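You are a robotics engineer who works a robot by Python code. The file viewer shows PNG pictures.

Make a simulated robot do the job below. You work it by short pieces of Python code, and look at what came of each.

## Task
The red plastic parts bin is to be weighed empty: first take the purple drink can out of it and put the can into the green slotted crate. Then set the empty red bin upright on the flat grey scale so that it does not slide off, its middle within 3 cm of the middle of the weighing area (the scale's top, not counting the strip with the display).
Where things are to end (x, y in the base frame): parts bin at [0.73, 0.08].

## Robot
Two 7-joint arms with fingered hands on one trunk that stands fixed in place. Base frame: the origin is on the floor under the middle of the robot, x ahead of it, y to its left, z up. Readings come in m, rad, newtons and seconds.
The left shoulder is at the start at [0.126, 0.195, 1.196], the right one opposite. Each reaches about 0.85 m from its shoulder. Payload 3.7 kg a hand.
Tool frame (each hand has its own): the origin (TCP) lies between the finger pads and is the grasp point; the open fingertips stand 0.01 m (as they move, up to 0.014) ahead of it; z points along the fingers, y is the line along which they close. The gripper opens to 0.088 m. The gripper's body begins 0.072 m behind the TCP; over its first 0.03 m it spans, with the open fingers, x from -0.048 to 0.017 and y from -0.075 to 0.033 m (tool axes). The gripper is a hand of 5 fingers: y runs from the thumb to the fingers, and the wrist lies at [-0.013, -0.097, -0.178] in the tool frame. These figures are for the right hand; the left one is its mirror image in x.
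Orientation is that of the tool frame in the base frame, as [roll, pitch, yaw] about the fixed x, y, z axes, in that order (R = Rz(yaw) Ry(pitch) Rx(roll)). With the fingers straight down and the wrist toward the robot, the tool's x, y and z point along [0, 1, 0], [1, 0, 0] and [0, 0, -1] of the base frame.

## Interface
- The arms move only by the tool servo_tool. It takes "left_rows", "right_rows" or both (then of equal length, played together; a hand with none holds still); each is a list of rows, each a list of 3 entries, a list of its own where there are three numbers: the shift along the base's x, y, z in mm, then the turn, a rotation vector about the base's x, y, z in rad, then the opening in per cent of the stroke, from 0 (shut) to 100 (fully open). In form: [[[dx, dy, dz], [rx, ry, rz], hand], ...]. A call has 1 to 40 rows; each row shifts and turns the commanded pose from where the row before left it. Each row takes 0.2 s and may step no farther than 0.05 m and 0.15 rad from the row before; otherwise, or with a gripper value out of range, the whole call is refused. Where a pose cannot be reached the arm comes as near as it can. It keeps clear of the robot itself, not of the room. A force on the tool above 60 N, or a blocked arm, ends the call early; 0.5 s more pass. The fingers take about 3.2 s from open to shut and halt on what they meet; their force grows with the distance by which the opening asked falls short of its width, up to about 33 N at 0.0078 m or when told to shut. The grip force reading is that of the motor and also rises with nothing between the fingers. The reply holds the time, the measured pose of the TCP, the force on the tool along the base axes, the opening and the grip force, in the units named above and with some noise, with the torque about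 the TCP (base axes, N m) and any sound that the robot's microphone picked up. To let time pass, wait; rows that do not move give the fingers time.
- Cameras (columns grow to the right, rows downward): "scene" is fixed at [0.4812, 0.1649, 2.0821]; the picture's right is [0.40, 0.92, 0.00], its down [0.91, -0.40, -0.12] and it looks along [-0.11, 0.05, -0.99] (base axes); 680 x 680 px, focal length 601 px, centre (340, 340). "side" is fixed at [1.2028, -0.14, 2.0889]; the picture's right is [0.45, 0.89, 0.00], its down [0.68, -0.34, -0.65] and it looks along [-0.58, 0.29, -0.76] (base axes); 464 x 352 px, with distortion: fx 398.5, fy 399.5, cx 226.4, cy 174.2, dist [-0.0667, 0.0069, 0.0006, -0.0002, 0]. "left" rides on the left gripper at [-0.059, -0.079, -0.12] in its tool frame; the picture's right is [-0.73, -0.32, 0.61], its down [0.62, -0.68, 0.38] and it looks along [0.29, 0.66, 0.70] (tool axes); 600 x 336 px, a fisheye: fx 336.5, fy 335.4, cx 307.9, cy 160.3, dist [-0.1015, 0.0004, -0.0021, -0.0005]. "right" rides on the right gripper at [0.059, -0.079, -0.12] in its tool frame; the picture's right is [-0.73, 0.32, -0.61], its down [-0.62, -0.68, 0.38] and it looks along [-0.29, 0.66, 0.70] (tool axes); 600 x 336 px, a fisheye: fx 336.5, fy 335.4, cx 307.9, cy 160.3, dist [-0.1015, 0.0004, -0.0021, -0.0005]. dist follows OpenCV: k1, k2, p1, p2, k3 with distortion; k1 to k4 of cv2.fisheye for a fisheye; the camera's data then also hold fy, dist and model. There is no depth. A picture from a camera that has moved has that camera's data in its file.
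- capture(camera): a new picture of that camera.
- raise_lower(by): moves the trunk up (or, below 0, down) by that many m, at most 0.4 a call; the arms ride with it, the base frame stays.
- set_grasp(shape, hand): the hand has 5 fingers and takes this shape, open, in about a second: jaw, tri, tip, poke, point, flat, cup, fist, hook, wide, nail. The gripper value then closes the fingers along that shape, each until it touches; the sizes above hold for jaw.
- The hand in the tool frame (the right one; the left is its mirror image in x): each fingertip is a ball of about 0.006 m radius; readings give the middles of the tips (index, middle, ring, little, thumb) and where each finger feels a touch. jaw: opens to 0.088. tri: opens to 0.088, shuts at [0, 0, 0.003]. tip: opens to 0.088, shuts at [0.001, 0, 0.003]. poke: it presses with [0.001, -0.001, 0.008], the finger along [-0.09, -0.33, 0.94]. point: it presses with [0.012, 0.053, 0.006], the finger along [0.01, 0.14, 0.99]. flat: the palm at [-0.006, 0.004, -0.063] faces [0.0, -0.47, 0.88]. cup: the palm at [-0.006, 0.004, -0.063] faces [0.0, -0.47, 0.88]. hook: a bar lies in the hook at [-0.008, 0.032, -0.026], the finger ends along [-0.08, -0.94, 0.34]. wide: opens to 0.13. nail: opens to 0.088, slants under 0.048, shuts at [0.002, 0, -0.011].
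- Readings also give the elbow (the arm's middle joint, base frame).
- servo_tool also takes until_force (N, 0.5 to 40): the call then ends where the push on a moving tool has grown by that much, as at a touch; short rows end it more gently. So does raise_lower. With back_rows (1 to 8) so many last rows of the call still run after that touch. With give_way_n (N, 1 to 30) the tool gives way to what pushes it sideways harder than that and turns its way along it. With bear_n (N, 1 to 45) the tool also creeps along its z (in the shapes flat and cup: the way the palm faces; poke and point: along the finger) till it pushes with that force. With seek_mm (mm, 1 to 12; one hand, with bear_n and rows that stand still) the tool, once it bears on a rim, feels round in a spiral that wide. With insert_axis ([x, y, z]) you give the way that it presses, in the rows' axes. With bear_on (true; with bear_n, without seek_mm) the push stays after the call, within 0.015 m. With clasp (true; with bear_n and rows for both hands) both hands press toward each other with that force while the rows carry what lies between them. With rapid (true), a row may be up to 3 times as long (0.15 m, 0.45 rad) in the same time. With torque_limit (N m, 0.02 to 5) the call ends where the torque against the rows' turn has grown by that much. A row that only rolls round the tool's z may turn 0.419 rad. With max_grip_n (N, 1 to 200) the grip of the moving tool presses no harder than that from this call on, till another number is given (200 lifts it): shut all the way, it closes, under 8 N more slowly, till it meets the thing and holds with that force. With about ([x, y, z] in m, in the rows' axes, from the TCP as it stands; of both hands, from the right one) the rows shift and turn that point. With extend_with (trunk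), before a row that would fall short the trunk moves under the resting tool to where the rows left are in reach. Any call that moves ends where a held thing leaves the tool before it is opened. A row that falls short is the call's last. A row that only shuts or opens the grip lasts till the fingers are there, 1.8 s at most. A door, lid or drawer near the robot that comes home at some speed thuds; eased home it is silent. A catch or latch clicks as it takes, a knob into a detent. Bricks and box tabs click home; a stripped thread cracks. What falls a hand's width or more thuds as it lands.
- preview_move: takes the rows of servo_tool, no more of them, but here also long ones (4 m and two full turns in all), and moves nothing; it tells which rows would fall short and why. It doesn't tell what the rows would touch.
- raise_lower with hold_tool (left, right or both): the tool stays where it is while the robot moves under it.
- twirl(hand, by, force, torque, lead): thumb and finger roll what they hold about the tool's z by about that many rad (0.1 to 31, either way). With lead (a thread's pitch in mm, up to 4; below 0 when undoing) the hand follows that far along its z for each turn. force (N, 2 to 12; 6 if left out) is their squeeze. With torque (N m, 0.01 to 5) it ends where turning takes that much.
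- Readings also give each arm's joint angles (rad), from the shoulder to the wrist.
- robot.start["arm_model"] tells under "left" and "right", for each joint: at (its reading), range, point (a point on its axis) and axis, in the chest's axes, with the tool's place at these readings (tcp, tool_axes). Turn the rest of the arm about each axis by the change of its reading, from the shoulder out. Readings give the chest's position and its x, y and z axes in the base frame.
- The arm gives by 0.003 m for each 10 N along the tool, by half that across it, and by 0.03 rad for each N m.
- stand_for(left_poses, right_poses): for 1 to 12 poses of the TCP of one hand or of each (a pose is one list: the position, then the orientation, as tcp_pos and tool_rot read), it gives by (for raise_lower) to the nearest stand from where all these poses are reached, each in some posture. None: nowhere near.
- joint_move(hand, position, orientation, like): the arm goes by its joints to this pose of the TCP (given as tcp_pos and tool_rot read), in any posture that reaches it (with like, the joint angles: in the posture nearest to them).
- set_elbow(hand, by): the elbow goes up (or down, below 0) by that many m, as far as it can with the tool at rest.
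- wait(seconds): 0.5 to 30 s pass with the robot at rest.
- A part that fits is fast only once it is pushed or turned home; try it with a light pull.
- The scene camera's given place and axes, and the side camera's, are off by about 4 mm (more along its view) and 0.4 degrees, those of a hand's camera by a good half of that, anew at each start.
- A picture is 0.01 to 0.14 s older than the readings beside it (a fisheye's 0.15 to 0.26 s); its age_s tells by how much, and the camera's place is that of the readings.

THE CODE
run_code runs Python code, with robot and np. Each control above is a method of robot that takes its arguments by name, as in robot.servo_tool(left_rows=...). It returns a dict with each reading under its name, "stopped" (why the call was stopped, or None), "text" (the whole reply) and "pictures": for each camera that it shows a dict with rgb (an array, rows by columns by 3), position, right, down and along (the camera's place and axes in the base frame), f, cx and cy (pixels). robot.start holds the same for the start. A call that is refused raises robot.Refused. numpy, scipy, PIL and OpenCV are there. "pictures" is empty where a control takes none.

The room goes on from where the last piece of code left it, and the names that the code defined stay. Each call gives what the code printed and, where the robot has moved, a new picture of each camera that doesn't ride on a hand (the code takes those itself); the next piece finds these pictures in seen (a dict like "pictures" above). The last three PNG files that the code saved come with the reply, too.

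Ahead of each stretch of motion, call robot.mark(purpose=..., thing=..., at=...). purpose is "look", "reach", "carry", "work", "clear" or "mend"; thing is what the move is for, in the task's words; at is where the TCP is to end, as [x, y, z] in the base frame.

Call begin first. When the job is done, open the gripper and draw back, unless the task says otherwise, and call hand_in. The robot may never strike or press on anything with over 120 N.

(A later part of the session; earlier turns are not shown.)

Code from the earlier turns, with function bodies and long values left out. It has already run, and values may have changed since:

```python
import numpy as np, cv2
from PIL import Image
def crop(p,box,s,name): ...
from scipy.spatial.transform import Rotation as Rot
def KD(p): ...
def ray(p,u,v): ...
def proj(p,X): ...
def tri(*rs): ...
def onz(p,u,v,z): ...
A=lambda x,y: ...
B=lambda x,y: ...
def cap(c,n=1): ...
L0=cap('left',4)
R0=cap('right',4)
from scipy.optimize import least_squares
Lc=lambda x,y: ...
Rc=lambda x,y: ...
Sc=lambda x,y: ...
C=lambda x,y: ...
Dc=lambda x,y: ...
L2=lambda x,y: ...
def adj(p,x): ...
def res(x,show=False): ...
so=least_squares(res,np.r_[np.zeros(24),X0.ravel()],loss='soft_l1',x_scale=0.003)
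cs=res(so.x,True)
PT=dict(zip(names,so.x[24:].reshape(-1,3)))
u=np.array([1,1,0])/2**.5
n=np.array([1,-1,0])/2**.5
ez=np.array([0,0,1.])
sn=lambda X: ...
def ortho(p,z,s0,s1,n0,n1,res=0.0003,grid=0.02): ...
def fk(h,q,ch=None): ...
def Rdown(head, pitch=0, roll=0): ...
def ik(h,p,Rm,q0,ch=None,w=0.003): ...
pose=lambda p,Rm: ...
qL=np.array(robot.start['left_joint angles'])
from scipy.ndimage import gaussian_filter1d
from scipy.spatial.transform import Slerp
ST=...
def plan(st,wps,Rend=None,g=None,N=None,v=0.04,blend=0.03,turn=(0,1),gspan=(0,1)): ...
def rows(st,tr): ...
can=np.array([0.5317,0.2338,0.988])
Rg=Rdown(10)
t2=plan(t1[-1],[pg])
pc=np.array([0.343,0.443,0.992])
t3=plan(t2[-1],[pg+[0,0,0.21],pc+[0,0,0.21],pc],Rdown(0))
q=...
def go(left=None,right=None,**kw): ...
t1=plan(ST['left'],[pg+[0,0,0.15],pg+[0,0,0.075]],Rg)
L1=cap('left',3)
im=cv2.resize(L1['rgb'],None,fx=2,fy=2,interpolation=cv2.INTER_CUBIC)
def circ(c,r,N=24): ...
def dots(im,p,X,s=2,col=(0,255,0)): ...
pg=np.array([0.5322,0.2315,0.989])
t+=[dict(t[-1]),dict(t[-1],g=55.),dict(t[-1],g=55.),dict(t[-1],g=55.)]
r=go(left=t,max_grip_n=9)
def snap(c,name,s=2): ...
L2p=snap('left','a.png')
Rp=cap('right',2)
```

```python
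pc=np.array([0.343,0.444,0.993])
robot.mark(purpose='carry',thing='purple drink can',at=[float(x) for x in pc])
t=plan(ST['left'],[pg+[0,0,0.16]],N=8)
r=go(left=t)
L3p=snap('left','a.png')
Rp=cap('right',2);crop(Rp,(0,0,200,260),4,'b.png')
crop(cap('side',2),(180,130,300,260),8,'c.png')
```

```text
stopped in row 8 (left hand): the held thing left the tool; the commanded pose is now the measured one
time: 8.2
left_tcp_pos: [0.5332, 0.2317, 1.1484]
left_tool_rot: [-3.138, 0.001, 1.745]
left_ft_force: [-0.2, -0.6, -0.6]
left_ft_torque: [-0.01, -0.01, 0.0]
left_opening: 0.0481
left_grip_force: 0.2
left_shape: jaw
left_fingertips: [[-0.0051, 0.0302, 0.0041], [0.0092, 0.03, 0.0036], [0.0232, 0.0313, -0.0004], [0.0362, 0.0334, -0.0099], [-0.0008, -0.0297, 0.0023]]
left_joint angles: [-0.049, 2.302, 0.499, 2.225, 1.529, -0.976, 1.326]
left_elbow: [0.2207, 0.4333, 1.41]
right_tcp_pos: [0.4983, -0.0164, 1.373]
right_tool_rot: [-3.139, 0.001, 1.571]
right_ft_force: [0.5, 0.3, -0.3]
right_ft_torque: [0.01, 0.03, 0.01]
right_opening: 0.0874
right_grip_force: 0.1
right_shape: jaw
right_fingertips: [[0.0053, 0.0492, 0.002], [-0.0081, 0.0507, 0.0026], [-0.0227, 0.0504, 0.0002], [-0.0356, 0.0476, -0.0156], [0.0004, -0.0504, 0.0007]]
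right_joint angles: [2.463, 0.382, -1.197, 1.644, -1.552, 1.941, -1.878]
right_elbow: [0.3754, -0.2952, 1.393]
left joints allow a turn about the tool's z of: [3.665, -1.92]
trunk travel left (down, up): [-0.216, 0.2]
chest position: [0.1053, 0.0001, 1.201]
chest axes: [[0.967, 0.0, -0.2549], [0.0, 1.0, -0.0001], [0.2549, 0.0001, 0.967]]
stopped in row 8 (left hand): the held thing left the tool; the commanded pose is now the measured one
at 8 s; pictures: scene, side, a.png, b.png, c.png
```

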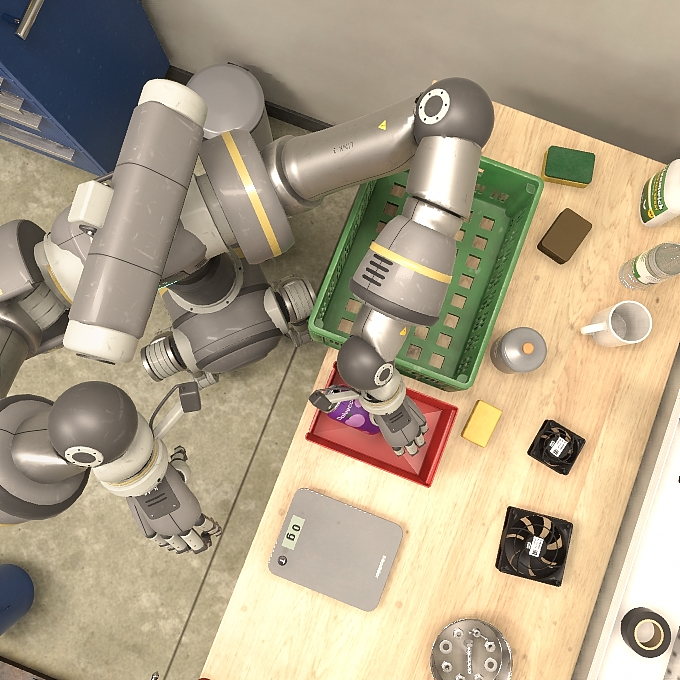

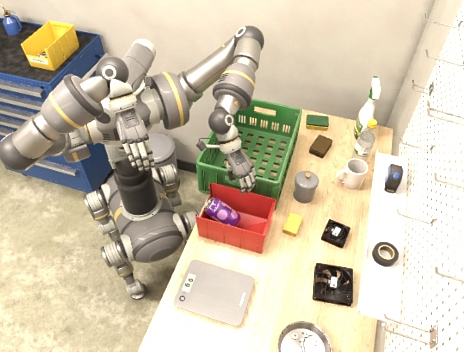

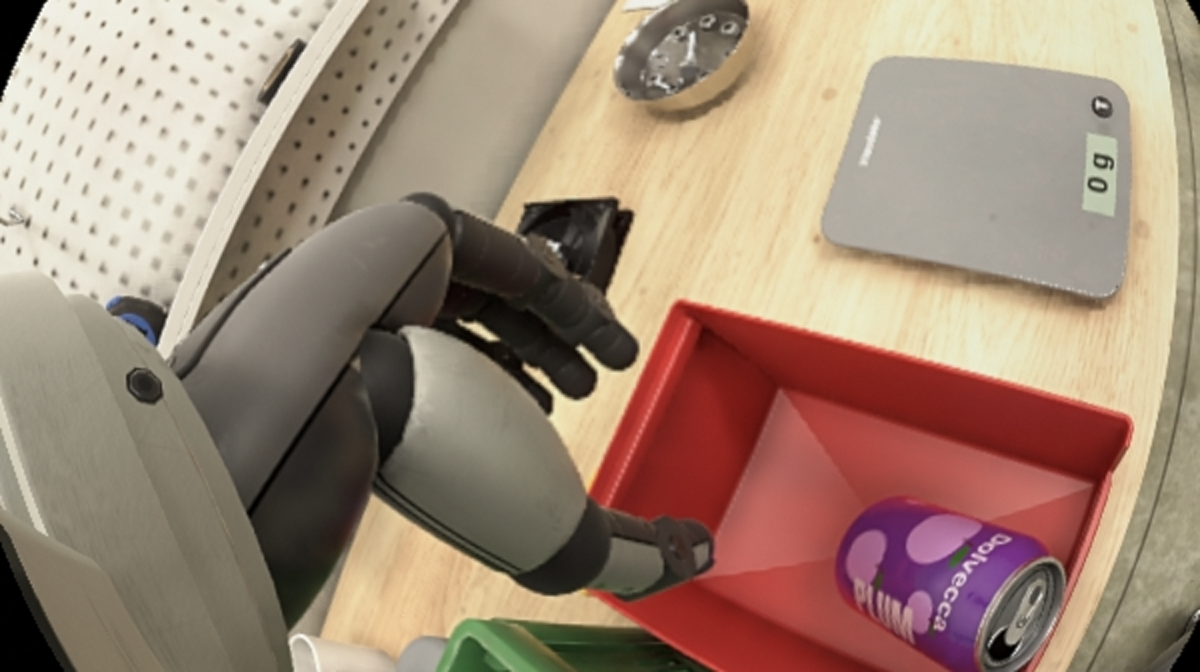

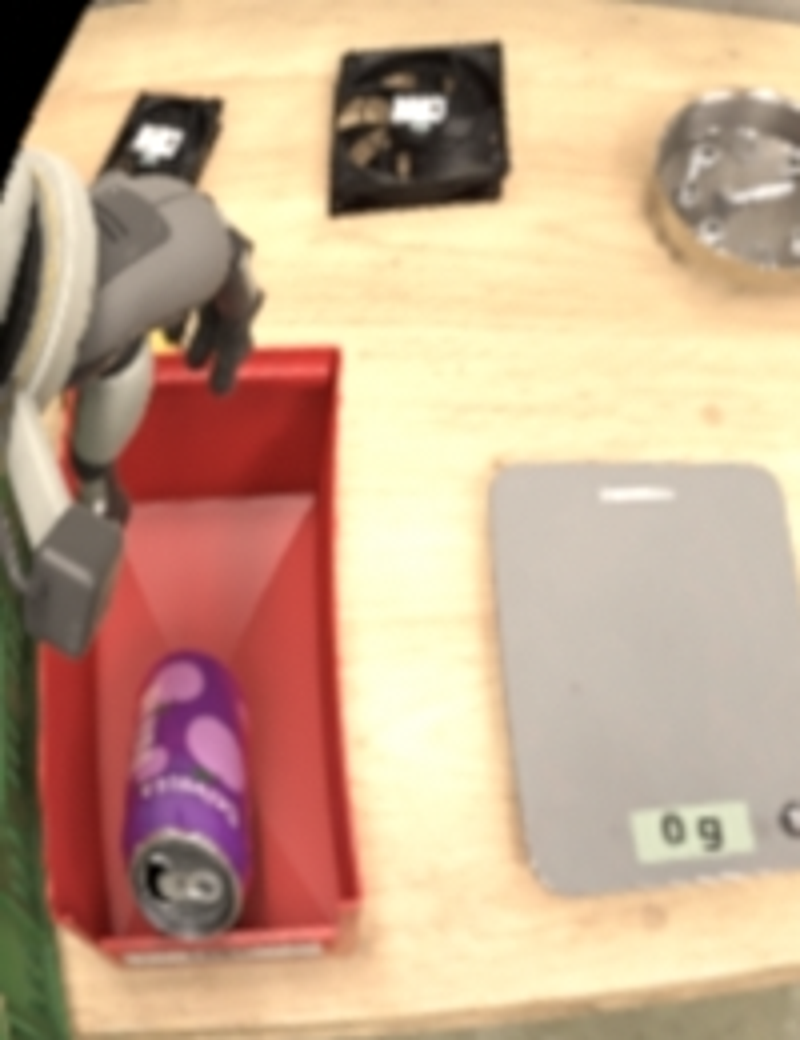

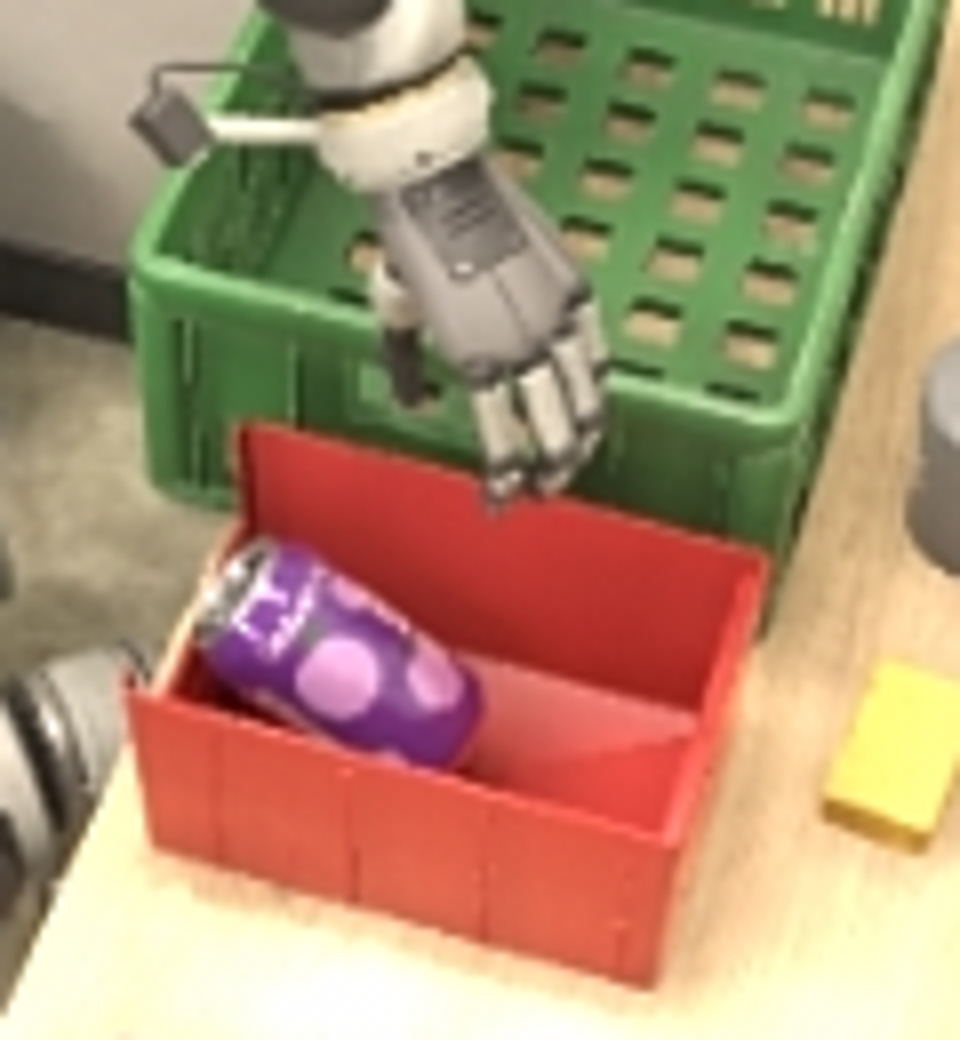

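```python
ST['left']['g']=55.
XA=so.x[:24].reshape(4,6)
def handadj(p,p0,x):
    # carry the start correction along with the camera
    Fa=np.stack([p0['right'],p0['down'],p0['along']],1);Fb=np.stack([p['right'],p['down'],p['along']],1);M=Fb@Fa.T
    return adj(p,np.r_[M@x[:3],M@x[3:]])
def look(k=3):
    return dict(S=adj(cap('scene',k),XA[0]),D=adj(cap('side',k),XA[1]),L=handadj(cap('left',k),L0,XA[2]),R=handadj(cap('right',k),R0,XA[3]))
V=look(4)
crop(V['L'],(390,190,590,336),6,'a.png')
crop(V['R'],(0,140,110,250),10,'b.png')
crop(V['S'],(295,340,465,490),7,'c.png')
```

```text
at 8 s; pictures: a.png, b.png, c.png
```

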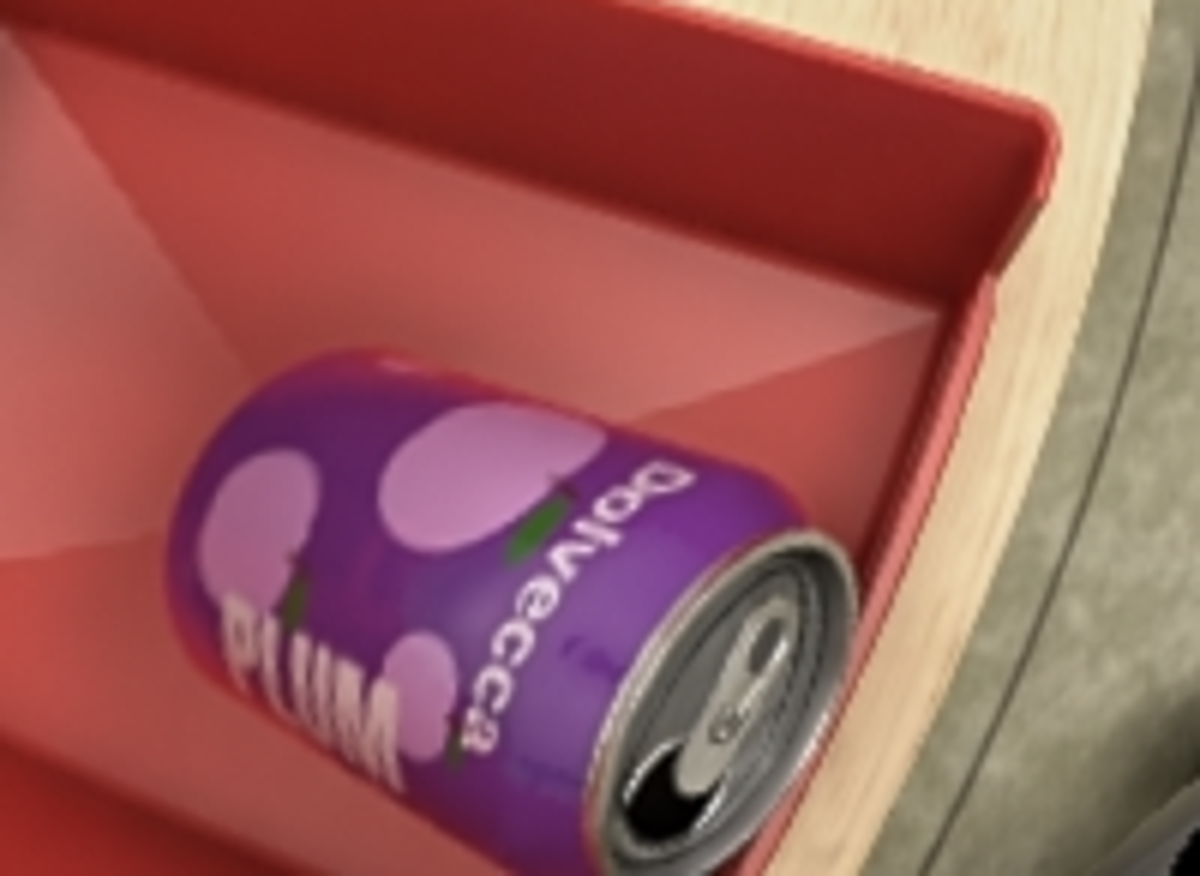

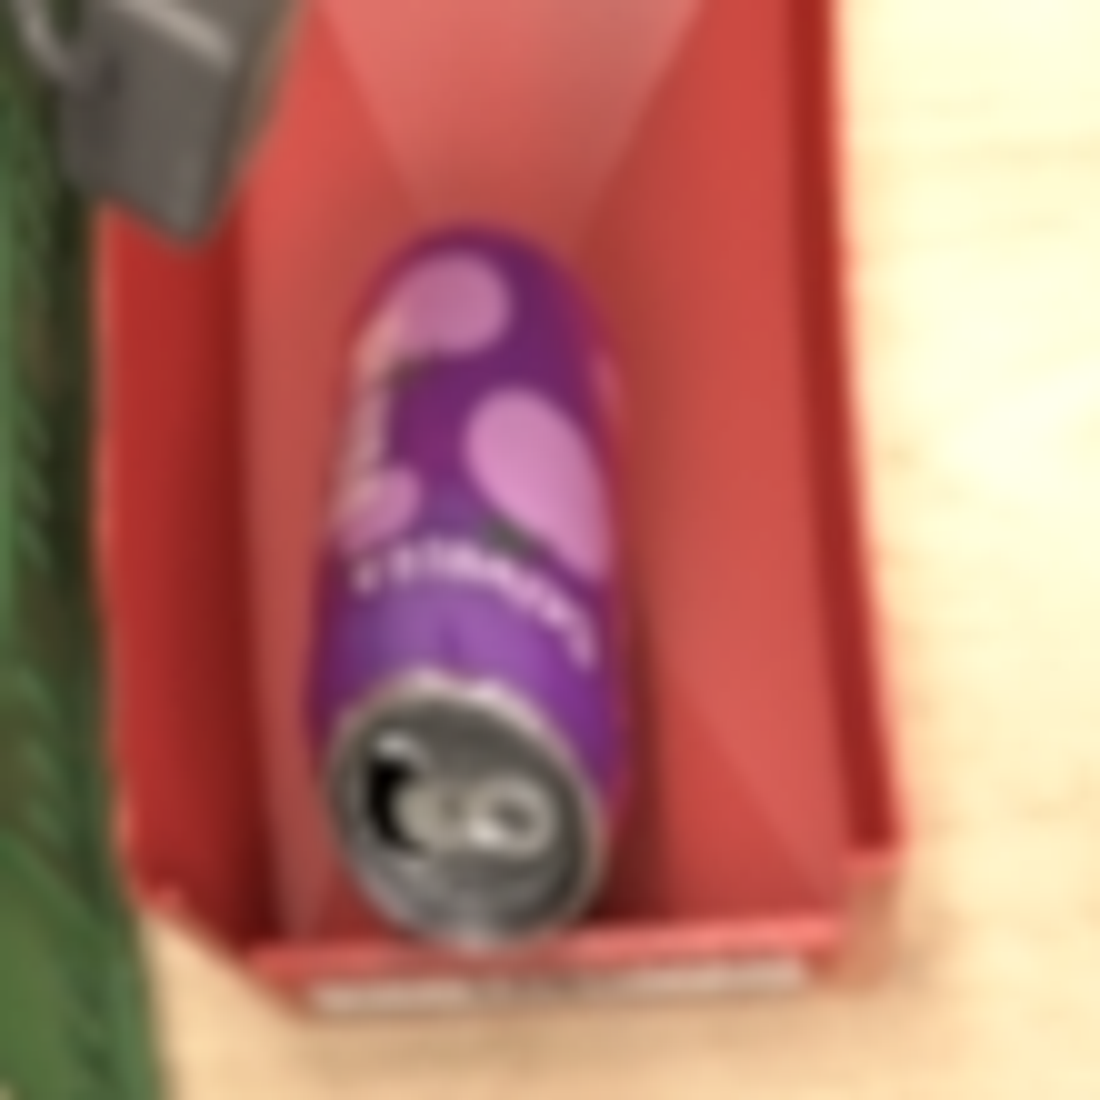

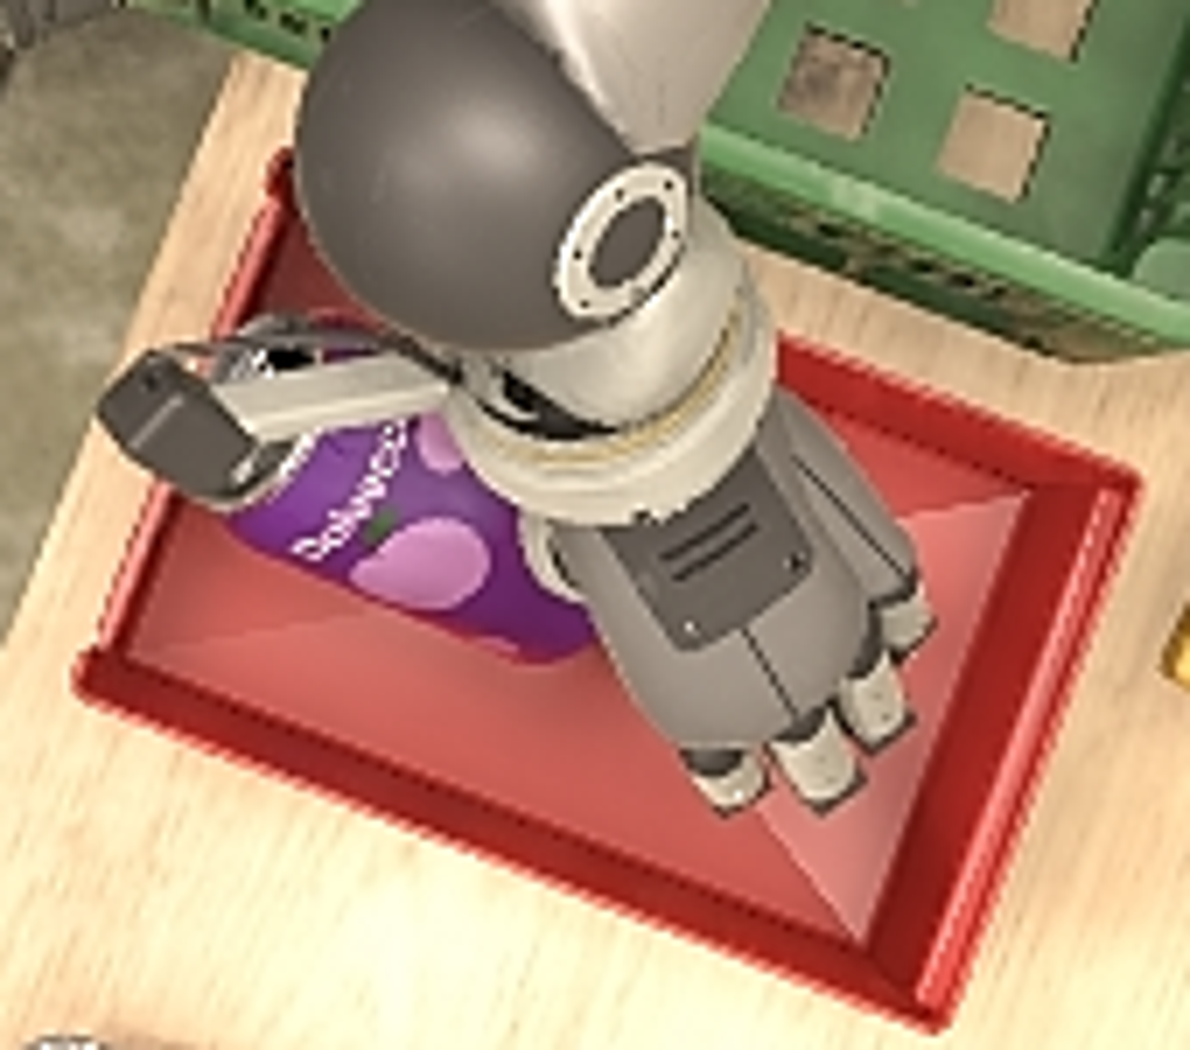

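```python
La=lambda x,y:(390+x/6-.5,190+y/6-.5);Ra=lambda x,y:(x/10-.5,140+y/10-.5);Sa=lambda x,y:(295+x/7-.5,340+y/7-.5);Da=lambda x,y:(180+x/8-.5,130+y/8-.5)
rim=[ray(V['L'],*La(*a)) for a in[(805,529),(860,600),(838,710),(775,810),(700,872),(590,810),(615,700),(680,600),(745,546)]]+[ray(V['R'],*Ra(*a)) for a in[(435,675),(325,780),(350,880),(490,950),(607,840),(570,735),(350,715)]]
sil=[ray(V['L'],*La(*a)) for a in[(420,353),(600,413),(750,468),(215,690),(350,778),(500,870)]]+[ray(V['R'],*Ra(*a)) for a in[(335,380),(322,520),(305,680),(625,420),(632,600),(633,760)]]+[ray(V['S'],*Sa(*a)) for a in[(270,558),(400,614),(520,663)]]+[ray(V['D'],*Da(*a)) for a in[(330,558),(460,660),(240,695),(310,737)]]
def axis(x): 
    return np.cos(x[3])*(np.cos(x[4])*u+np.sin(x[4])*n)-np.sin(x[3])*ez
def fr(x):
    c=x[:3];a=axis(x);o=[]
    for p,d in rim:
        X=p+d*((c-p)@a)/(d@a);o.append(np.linalg.norm(X-c)-x[5])
    for p,d in sil:
        m=np.cross(d,a);o.append(abs((p-c)@m)/np.linalg.norm(m)-x[6])
    return np.array(o)
f=least_squares(fr,np.r_[0.44*u+0.2*n+0.985*ez,0.5,0,0.027,0.033])
ctop=f.x[:3];cax=axis(f.x);print(sn(ctop),np.degrees(f.x[3:5]),f.x[5:],f.fun.round(4))
print('mid',sn(ctop+0.058*cax),'bottom',sn(ctop+0.115*cax))
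crop(V['D'],(195,105,275,200),11,'a.png')
crop(V['R'],(0,25,90,170),8,'b.png')
crop(V['S'],(300,325,440,465),8,'c.png')
```

```text
[0.4422 0.2018 0.9901] [36.6264  1.7177] [0.0278 0.0337] [-0.0018 -0.0001  0.0009  0.0001 -0.0006  0.0005  0.0014  0.0003 -0.0013
 -0.0005 -0.0007  0.0006 -0.0004  0.0012  0.0014 -0.0009  0.0003 -0.0006
 -0.0021  0.0008  0.0009  0.0007 -0.0006 -0.0017 -0.0012  0.0001  0.0017
  0.001  -0.0002  0.0003  0.0001  0.0012  0.0004  0.0012 -0.0022]
mid [0.4887 0.2032 0.9555] bottom [0.5344 0.2046 0.9215]
at 8 s; pictures: a.png, b.png, c.png
```

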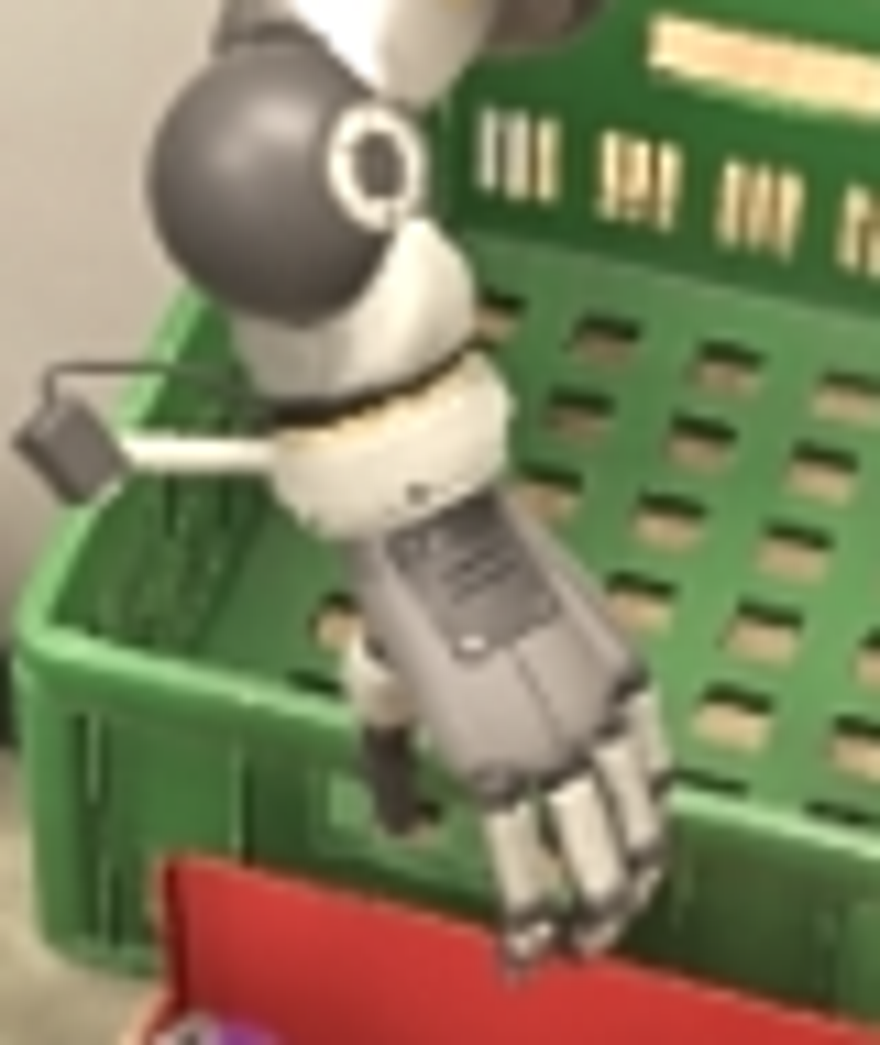

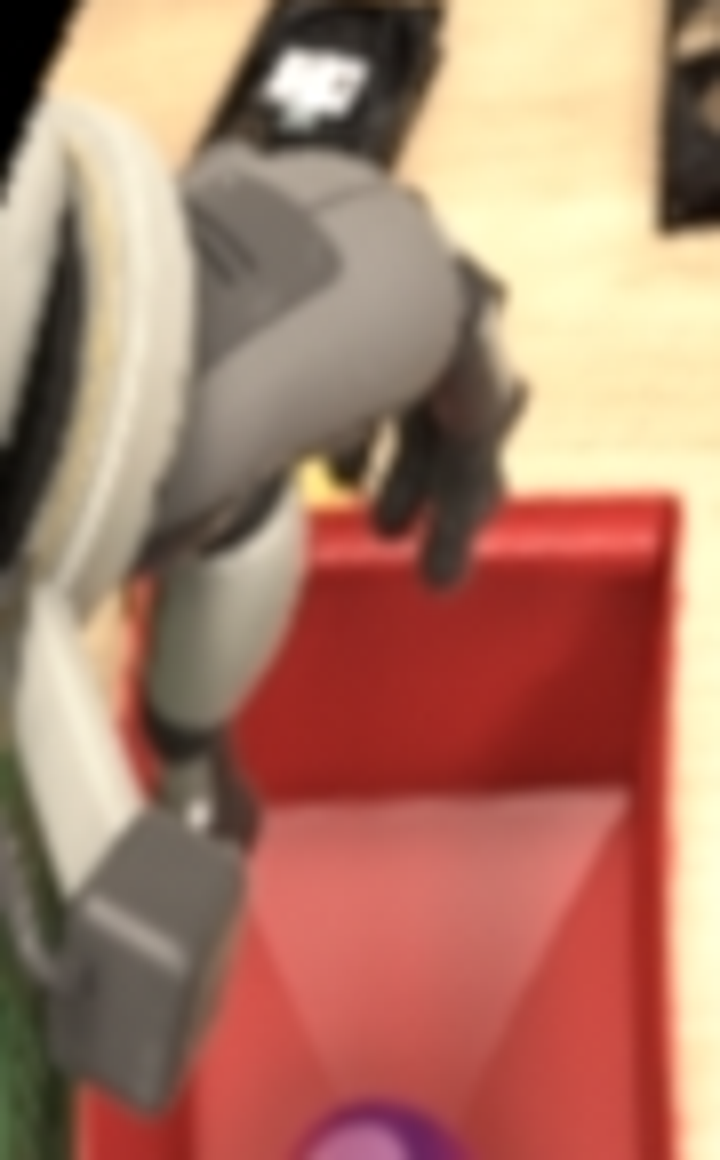

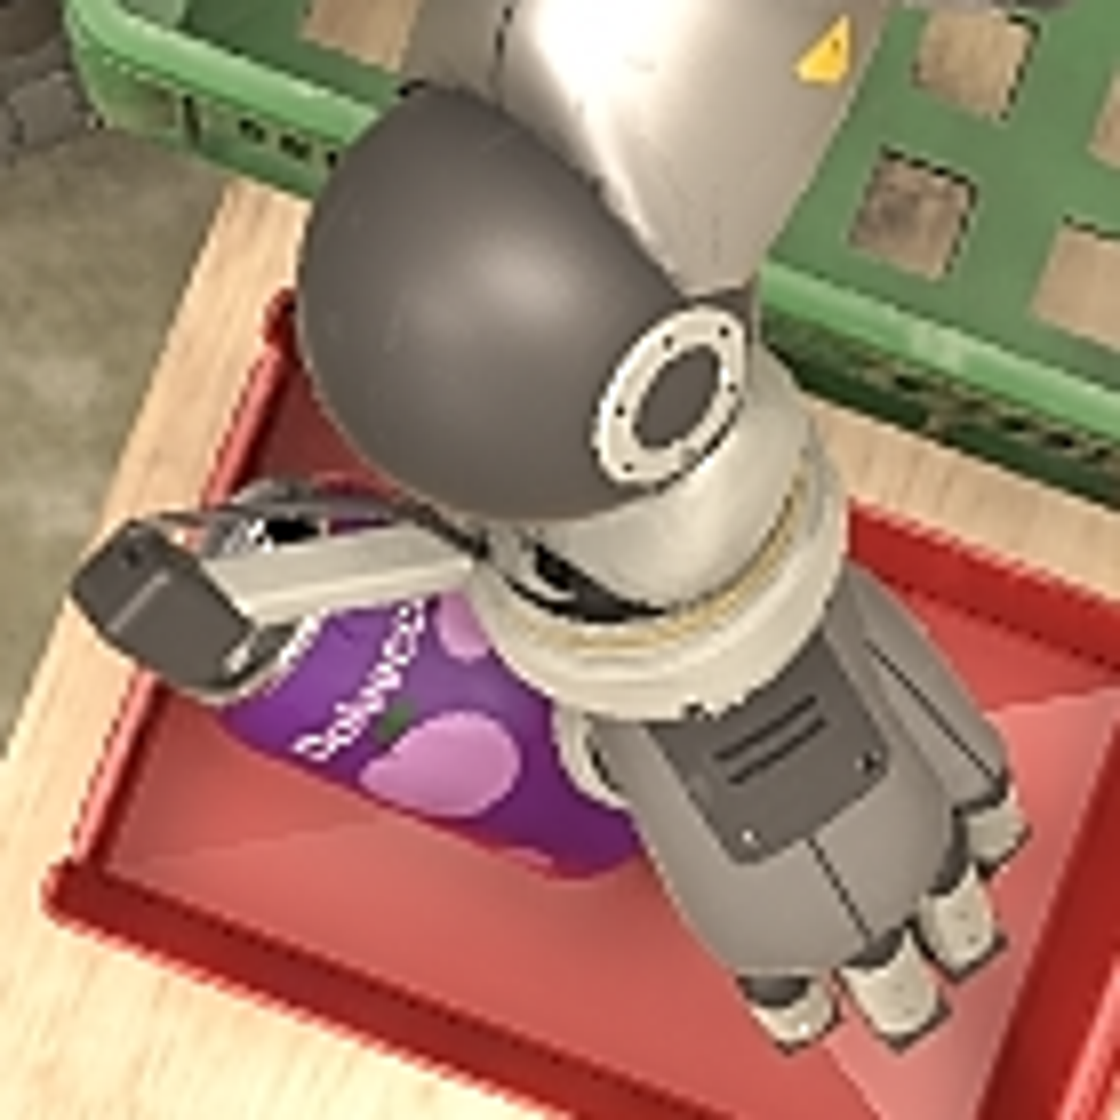

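```python
Tc=dict(L0);Tc.update(position=np.array([-0.059,-0.079,-0.12]),right=np.array([-0.727,-0.323,0.606]),down=np.array([0.623,-0.682,0.383]),along=np.array([0.289,0.656,0.697]))
def onx(px,x):
    o,d=ray(Tc,*L2(*px));k=(x-o[0])/d[0];return o+k*d,k
for nm,px,x,wd in[('t tip',(722,632),0,55),('t IP',(672,600),-0.001,80),('t MCP',(570,545),-0.002,112),('t meta',(480,455),-0.003,190),('t CMC',(400,405),-0.003,160),('i MCP',(430,240),-0.011,90),('i PIP',(528,267),-0.008,62),('i DIP',(568,283),-0.006,52),('i tip',(590,295),-0.005,44)]:
    X,k=onx(px,x);print(nm,X,'r',round(wd/4/336*k,4))
print(proj(Tc,np.array(robot.start['left_fingertips']))*2)
```

```text
t tip [ 0.     -0.0491  0.0019] r 0.0057
t IP [-0.001  -0.0423 -0.014 ] r 0.0075
t MCP [-0.002  -0.0343 -0.04  ] r 0.009
t meta [-0.003  -0.0218 -0.0564] r 0.0145
t CMC [-0.003  -0.0177 -0.071 ] r 0.0115
i MCP [-0.011   0.0165 -0.066 ] r 0.008
i PIP [-0.008   0.0361 -0.0309] r 0.0071
i DIP [-0.006   0.0455 -0.0107] r 0.0067
i tip [-0.005   0.0492  0.0011] r 0.006
[[589.7171 294.9876]
 [555.6519 325.0414]
 [515.9504 352.6677]
 [449.5378 364.0635]
 [717.9056 633.4008]]
at 8 s; pictures: none, as the robot has not moved
```

```python
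pL=np.array(r['left_tcp_pos']);RL=Rot.from_euler('xyz',r['left_tool_rot']).as_matrix()
Rb=lambda x,y:(x/8-.5,25+y/8-.5);Db=lambda x,y:(195+x/11-.5,105+y/11-.5);Sb=lambda x,y:(300+x/8-.5,325+y/8-.5)
for nm,l,rr,d in[('t MCP',(565,550),(182,730),(388,725)),('t IP',(668,552),(220,812),(396,790)),('t meta',(480,455),(228,600),None),('i tip',(615,347),(445,562),(512,965)),('i PIP',(535,275),(485,400),(520,915)),('i MCP',(432,240),(460,295),(497,785)),('m tip',(573,376),(398,512),None)]:
    rs=[ray(V['L'],*L2(*l)),ray(V['R'],*Rb(*rr))]+([ray(V['D'],*Db(*d))] if d else [])
    X,e=tri(*rs);print(nm,RL.T@(X-pL),e)
crop(V['L'],(150,80,390,330),5,'a.png');crop(L2p,(150,80,440,330),4,'b.png')
```

```text
t MCP [ 0.0011 -0.0332 -0.0308] [0.0033, 0.0013, 0.0023]
t IP [ 0.0003 -0.0303 -0.0026] [0.0009, 0.0014, 0.0005]
t meta [-0.0076 -0.0267 -0.0591] [0.001, 0.001]
i tip [-0.0047  0.0309  0.0079] [0.0016, 0.0007, 0.0009]
i PIP [-0.0074  0.0381 -0.0242] [0.0017, 0.0016, 0.0021]
i MCP [-0.0081  0.0251 -0.0617] [0.003, 0.0036, 0.0018]
m tip [0.0095 0.0314 0.0057] [0.0013, 0.0013]
at 8 s; pictures: a.png, b.png
```

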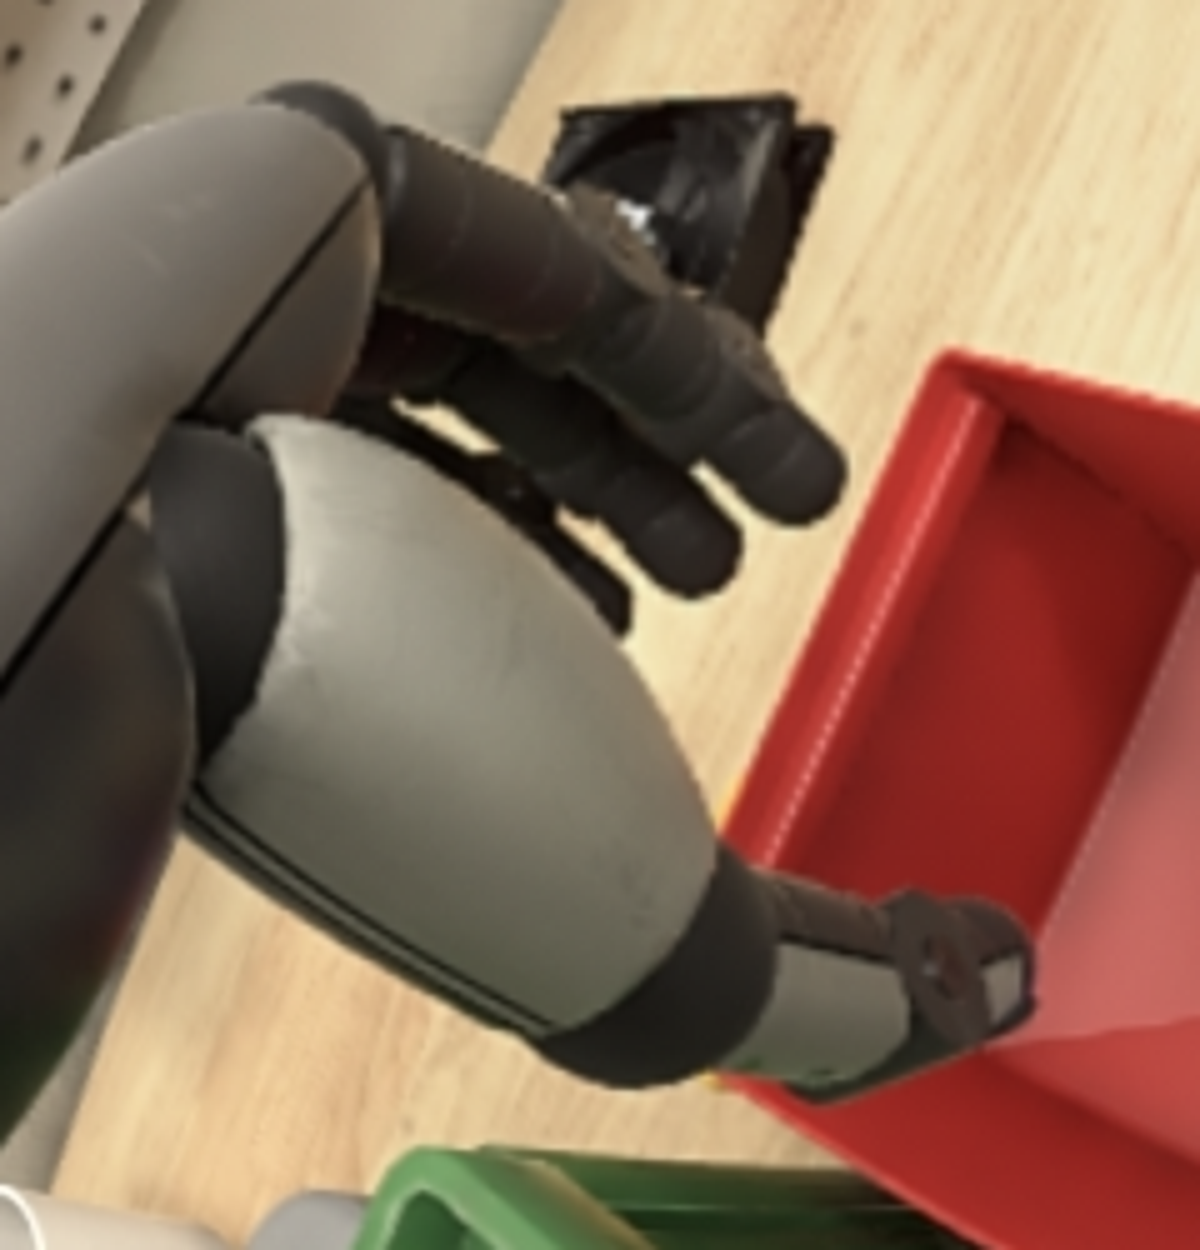

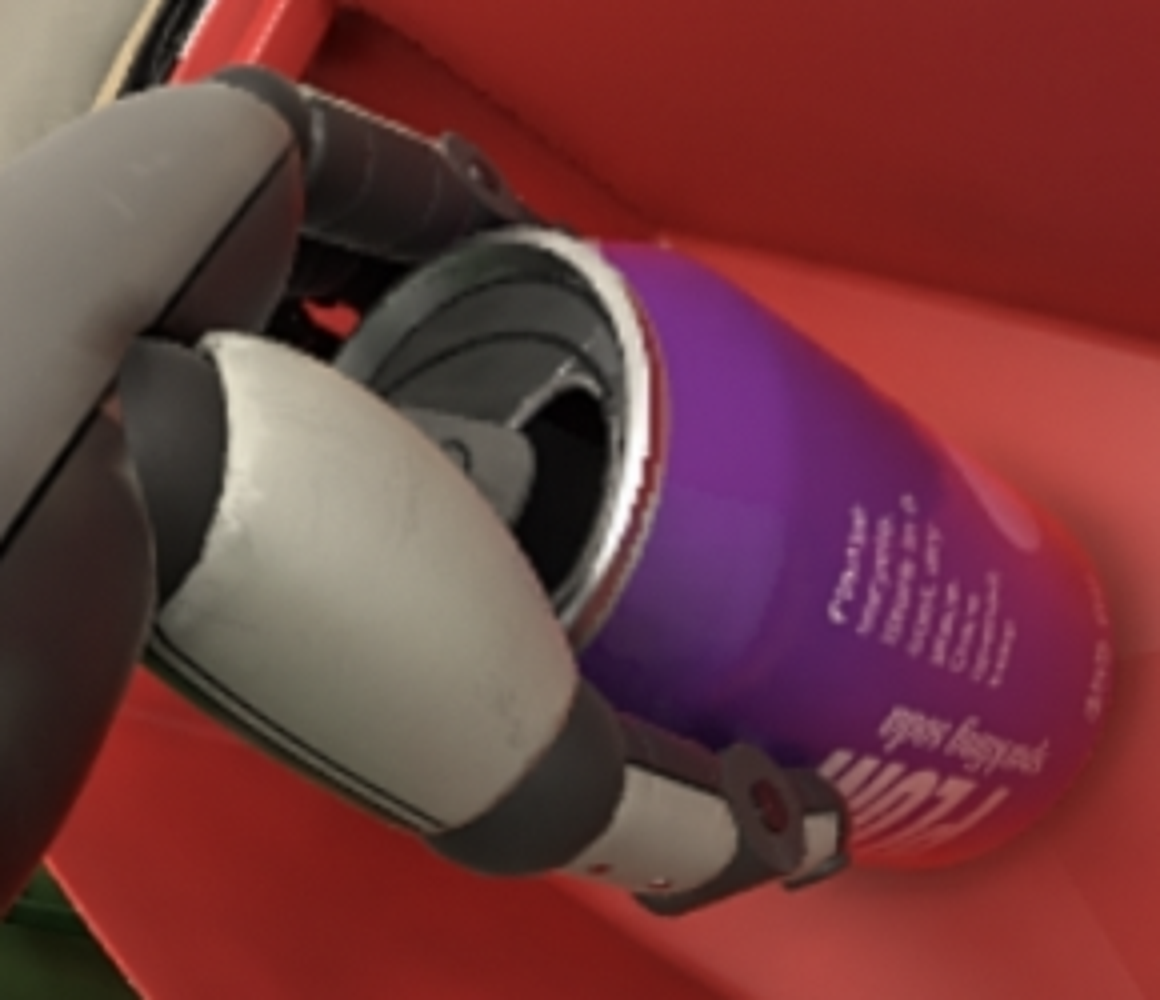

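```python
qL=np.array(r['left_joint angles'])
yy=n-(n@cax)*cax;yy/=np.linalg.norm(yy)
Rside=np.stack([cax,yy,np.cross(cax,yy)],1)
def grasp(obl,pit,along=0.053,d=0.009):
    Rm=Rside@Rot.from_euler('x',pit,degrees=True).as_matrix()@Rot.from_euler('y',obl,degrees=True).as_matrix()
    return ctop+along*cax+d*Rm[:,2]+0.002*n,Rm
pg2,Rg2=grasp(17,10)
print(sn(pg2),[sn(Rg2[:,i]) for i in range(3)])
HS=[([0.013,-0.097,-0.178],.037),([0.013,-0.076,-0.15],.033),([0.013,-0.055,-0.122],.036),([0.013,-0.045,-0.108],.034),([-0.061,-0.084,-0.125],.02),([-0.066,-0.094,-0.136],.02),([-0.03,-0.07,-0.125],.012)]
for x in[-0.008,0.013,0.034]: HS+=[([x,-0.02,-0.09],.016),([x,0,-0.078],.015),([x,0.02,-0.066],.014)]
def fingers(g):
    w=0.006+0.044*g/100;o=[([0,-w,0.002],.0065),([-0.002,-(0.6*w+0.018),-0.015],.008),([-0.004,-0.037,-0.04],.01),([-0.005,-0.026,-0.058],.015)]
    for x,z in[(-0.005,0),(0.009,0),(0.023,-.002),(0.036,-.015)]: o+=[([x,w,0.003+z],.0065),([x,0.7*w+0.016,-0.01+z],.0075),([x,0.4*w+0.025,-0.028+z*.5],.008)]
    return o
BOX={'crate':[((0.36,0.09,0.897),(0.657,0.106,1.065)),((0.36,-0.296,0.897),(0.657,-0.28,1.065)),((0.357,-0.296,0.897),(0.374,0.106,1.065)),((0.642,-0.296,0.897),(0.658,0.106,1.065)),((0.36,-0.296,0.897),(0.657,0.106,0.909))],
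'bin':[((0.425,0.136,0.897),(0.658,0.142,1.021)),((0.425,0.278,0.897),(0.658,0.284,1.021)),((0.425,0.136,0.897),(0.432,0.284,0.965)),((0.646,0.136,0.897),(0.658,0.284,1.021)),((0.425,0.136,0.897),(0.658,0.284,0.905))]}
def spheres(h,p,Rm,g,q=None):
    m=np.array([1 if h=='left' else -1,1,1])
    o=[(p+Rm@(np.array(c)*m),rad) for c,rad in HS+fingers(g)]
    if q is not None:
        J=fk(h,q)[2];W,E,Sh=J[5],J[3],J[1]
        for a,rad in[(0.15,.045),(0.3,.05),(0.42,.06),(0.55,.06),(0.75,.045),(1,.05)]:o.append((W+a*(E-W),rad))
        for a in[.3,.6]:o.append((E+a*(Sh-E),.05))
    return o
def clear(sp,keys=('crate','bin')):
    best=(9,)
    for i,(c,rad) in enumerate(sp):
        c=sn(c)
        for k in keys:
            for j,(lo,hi) in enumerate(BOX[k]):
                dd=np.linalg.norm(np.maximum(0,np.maximum(np.array(lo)-c,c-np.array(hi))))-rad
                if dd<best[0]:best=(round(float(dd),4),i,k,j)
    return best
ta=plan(ST['left'],[pg2+[0,0,0.15],pg2+[0,0,0.10]],Rg2,g=94,N=12)
tb=plan(ta[-1],[pg2],N=7)
q=qL.copy()
for s in ta+tb:
    q,e=ik('left',s['p'],s['R'],q);sp=spheres('left',s['p'],s['R'],s['g'],q);print(sn(s['p']).round(3),q.round(2),round(e,4),fk('left',q)[2][3].round(3),clear(sp,['crate']),clear(sp,['bin']))
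qg=q.copy()
print(robot.preview_move(left_rows=rows(ST['left'],ta+tb))['text'])
a_t=Rg2.T@cax;b_t=Rg2.T@(ctop+0.115*cax-pg2)
def upright(Rm,a_t,head):
    a=Rm@a_t;v=np.cross(a,-ez);R1=Rot.from_rotvec(v/np.linalg.norm(v)*np.arccos(-a[2])).as_matrix()@Rm
    w=-R1@np.array([0.013,-0.097,-0.178]);return Rot.from_euler('z',np.radians(head)-np.arctan2(w[1],w[0])).as_matrix()@R1
for head,s_,n_ in[(-45,0.51,0.012),(-60,0.51,0.012),(-75,0.463,0.012),(-90,0.463,0.012),(-90,0.44,-0.01)]:
    Rp_=upright(Rg2,a_t,head);pp=s_*u+n_*n+0.909*ez-Rp_@b_t
    tc=plan(tb[-1],[np.r_[pg2[:2],1.18],np.r_[pp[:2],1.18],pp],Rp_,turn=(0.15,0.7),N=20)
    q=qg.copy();em=0
    for s in tc:
        q,e=ik('left',s['p'],s['R'],q);em=max(em,e)
    print(head,'turn',np.degrees(Rot.from_matrix(Rp_@Rg2.T).magnitude()).round(),q.round(2),round(em,4),sn(fk('left',q)[2][3]),sn(fk('left',q)[2][5]),clear(spheres('left',pp,Rp_,100,q),['crate']),robot.preview_move(left_rows=rows(ST['left'],ta+tb+tc))['text'][:150])
```

```text
[0.4818 0.2036 0.9501] [array([ 0.938 ,  0.0738, -0.3388]), array([-0.1226,  0.9845, -0.1252]), array([-0.3243, -0.159 , -0.9325])]
[0.539 0.213 1.147] [-0.05  2.29  0.5   2.23  1.53 -0.97  1.31] 0.0 [0.22  0.435 1.408] (0.1132, 16, 'crate', 0) (0.1237, 20, 'bin', 1)
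[0.534 0.212 1.143] [-0.05  2.26  0.5   2.23  1.55 -0.94  1.24] 0.0 [0.219 0.442 1.401] (0.1086, 16, 'crate', 0) (0.1189, 20, 'bin', 1)
[0.526 0.211 1.136] [-0.06  2.21  0.51  2.24  1.59 -0.91  1.12] 0.0 [0.217 0.453 1.388] (0.1009, 16, 'crate', 0) (0.1109, 20, 'bin', 1)
[0.516 0.209 1.127] [-0.08  2.16  0.52  2.24  1.65 -0.88  0.97] 0.0 [0.216 0.464 1.372] (0.0915, 16, 'crate', 0) (0.1012, 20, 'bin', 1)
[0.506 0.208 1.117] [-0.12  2.11  0.53  2.24  1.72 -0.85  0.81] 0.0 [0.216 0.473 1.357] (0.082, 16, 'crate', 0) (0.0911, 20, 'bin', 1)
[0.498 0.206 1.107] [-0.17  2.06  0.56  2.23  1.8  -0.83  0.63] 0.0 [0.219 0.481 1.342] (0.0723, 16, 'crate', 0) (0.0804, 20, 'bin', 1)
[0.491 0.205 1.096] [-0.23  2.03  0.59  2.2   1.89 -0.82  0.45] 0.0 [0.224 0.486 1.328] (0.0628, 16, 'crate', 0) (0.0685, 23, 'bin', 1)
[0.486 0.204 1.083] [-0.32  2.01  0.63  2.17  1.99 -0.82  0.26] 0.0 [0.231 0.489 1.315] (0.0542, 16, 'crate', 0) (0.0554, 23, 'bin', 1)
[0.484 0.204 1.07 ] [-0.41  2.    0.67  2.13  2.09 -0.83  0.06] 0.0 [0.24  0.489 1.304] (0.048, 16, 'crate', 0) (0.0417, 26, 'bin', 1)
[0.483 0.204 1.059] [-0.49  2.01  0.71  2.08  2.18 -0.85 -0.1 ] 0.0 [0.25  0.488 1.296] (0.0453, 16, 'crate', 0) (0.0309, 26, 'bin', 1)
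[0.482 0.204 1.052] [-0.54  2.01  0.74  2.05  2.23 -0.87 -0.2 ] 0.0 [0.256 0.487 1.292] (0.0445, 16, 'crate', 0) (0.0251, 26, 'bin', 1)
[0.482 0.204 1.05 ] [-0.56  2.02  0.75  2.04  2.25 -0.88 -0.23] 0.0 [0.258 0.487 1.29 ] (0.0442, 16, 'crate', 0) (0.0234, 26, 'bin', 1)
[0.482 0.204 1.045] [-0.57  2.02  0.74  2.04  2.25 -0.87 -0.23] 0.0 [0.259 0.487 1.289] (0.0442, 16, 'crate', 0) (0.0212, 26, 'bin', 1)
[0.482 0.204 1.028] [-0.6   2.02  0.73  2.05  2.23 -0.83 -0.25] 0.0 [0.263 0.486 1.285] (0.0442, 16, 'crate', 0) (0.0122, 16, 'bin', 0)
[0.482 0.204 1.01 ] [-0.65  2.02  0.72  2.04  2.21 -0.79 -0.26] 0.0 [0.267 0.486 1.279] (0.0442, 16, 'crate', 0) (0.0082, 16, 'bin', 0)
[0.482 0.204 0.991] [-0.69  2.03  0.7   2.04  2.19 -0.74 -0.28] 0.0 [0.273 0.484 1.274] (0.0404, 2, 'crate', 0) (0.0082, 16, 'bin', 0)
[0.482 0.204 0.972] [-0.73  2.04  0.69  2.03  2.18 -0.7  -0.3 ] 0.0 [0.278 0.483 1.269] (0.0319, 2, 'crate', 0) (0.0082, 16, 'bin', 0)
[0.482 0.204 0.956] [-0.78  2.05  0.69  2.02  2.17 -0.66 -0.32] 0.0 [0.284 0.481 1.263] (0.0264, 1, 'crate', 0) (0.0082, 16, 'bin', 0)
[0.482 0.204 0.95 ] [-0.79  2.06  0.69  2.02  2.17 -0.65 -0.32] 0.0 [0.286 0.481 1.262] (0.0233, 1, 'crate', 0) (0.0082, 16, 'bin', 0)
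every row is in reach
left fingertips at the last pose, as now bent (base frame): [[0.497, 0.17, 0.944], [0.508, 0.179, 0.94], [0.519, 0.187, 0.938], [0.533, 0.194, 0.942], [0.465, 0.22, 0.95]]
-45 turn 87.0 [-0.41  0.43  0.85  2.13  1.94 -1.11  0.23] 0.0 [ 0.2211 -0.2796  0.9537] [ 0.5077 -0.1789  1.0083] (-0.0531, 35, 'crate', 2) every row is in reach
left fingertips at the last pose, as now bent (base frame): [[0.403, 0.348, 0.971], [0.402, 0.353, 0.958], [0.401, 0.36, 0.946],
-60 turn 76.0 [-0.41  0.63  0.77  1.99  2.14 -1.22  0.07] 0.0 [ 0.2775 -0.3007  0.9816] [ 0.5571 -0.173   1.0082] (-0.0354, 36, 'crate', 2) every row is in reach
left fingertips at the last pose, as now bent (base frame): [[0.401, 0.339, 0.971], [0.401, 0.344, 0.958], [0.402, 0.351, 0.946]
-75 turn 67.0 [-0.46  0.71  0.71  2.01  2.24 -1.35 -0.04] 0.0 [ 0.2911 -0.3119  0.9994] [ 0.5564 -0.1545  1.0082] (-0.045, 36, 'crate', 2) every row is in reach
left fingertips at the last pose, as now bent (base frame): [[0.363, 0.298, 0.971], [0.364, 0.303, 0.958], [0.367, 0.31, 0.946],
-90 turn 59.0 [-0.44  0.95  0.56  1.9   2.4  -1.43 -0.21] 0.0 [ 0.3564 -0.3159  1.0418] [ 0.5963 -0.1246  1.0082] (-0.0331, 36, 'crate', 1) every row is in reach
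left fingertips at the last pose, as now bent (base frame): [[0.357, 0.292, 0.971], [0.359, 0.296, 0.958], [0.363, 0.302, 0.946]
-90 turn 59.0 [-0.47  0.81  0.66  1.96  2.32 -1.54 -0.15] 0.0 [ 0.3164 -0.3173  1.0175] [ 0.5733 -0.1466  1.0082] (-0.0397, 36, 'crate', 1) every row is in reach
left fingertips at the last pose, as now bent (base frame): [[0.325, 0.291, 0.971], [0.327, 0.295, 0.958], [0.332, 0.301, 0.945]
at 8 s; pictures: scene, side
```

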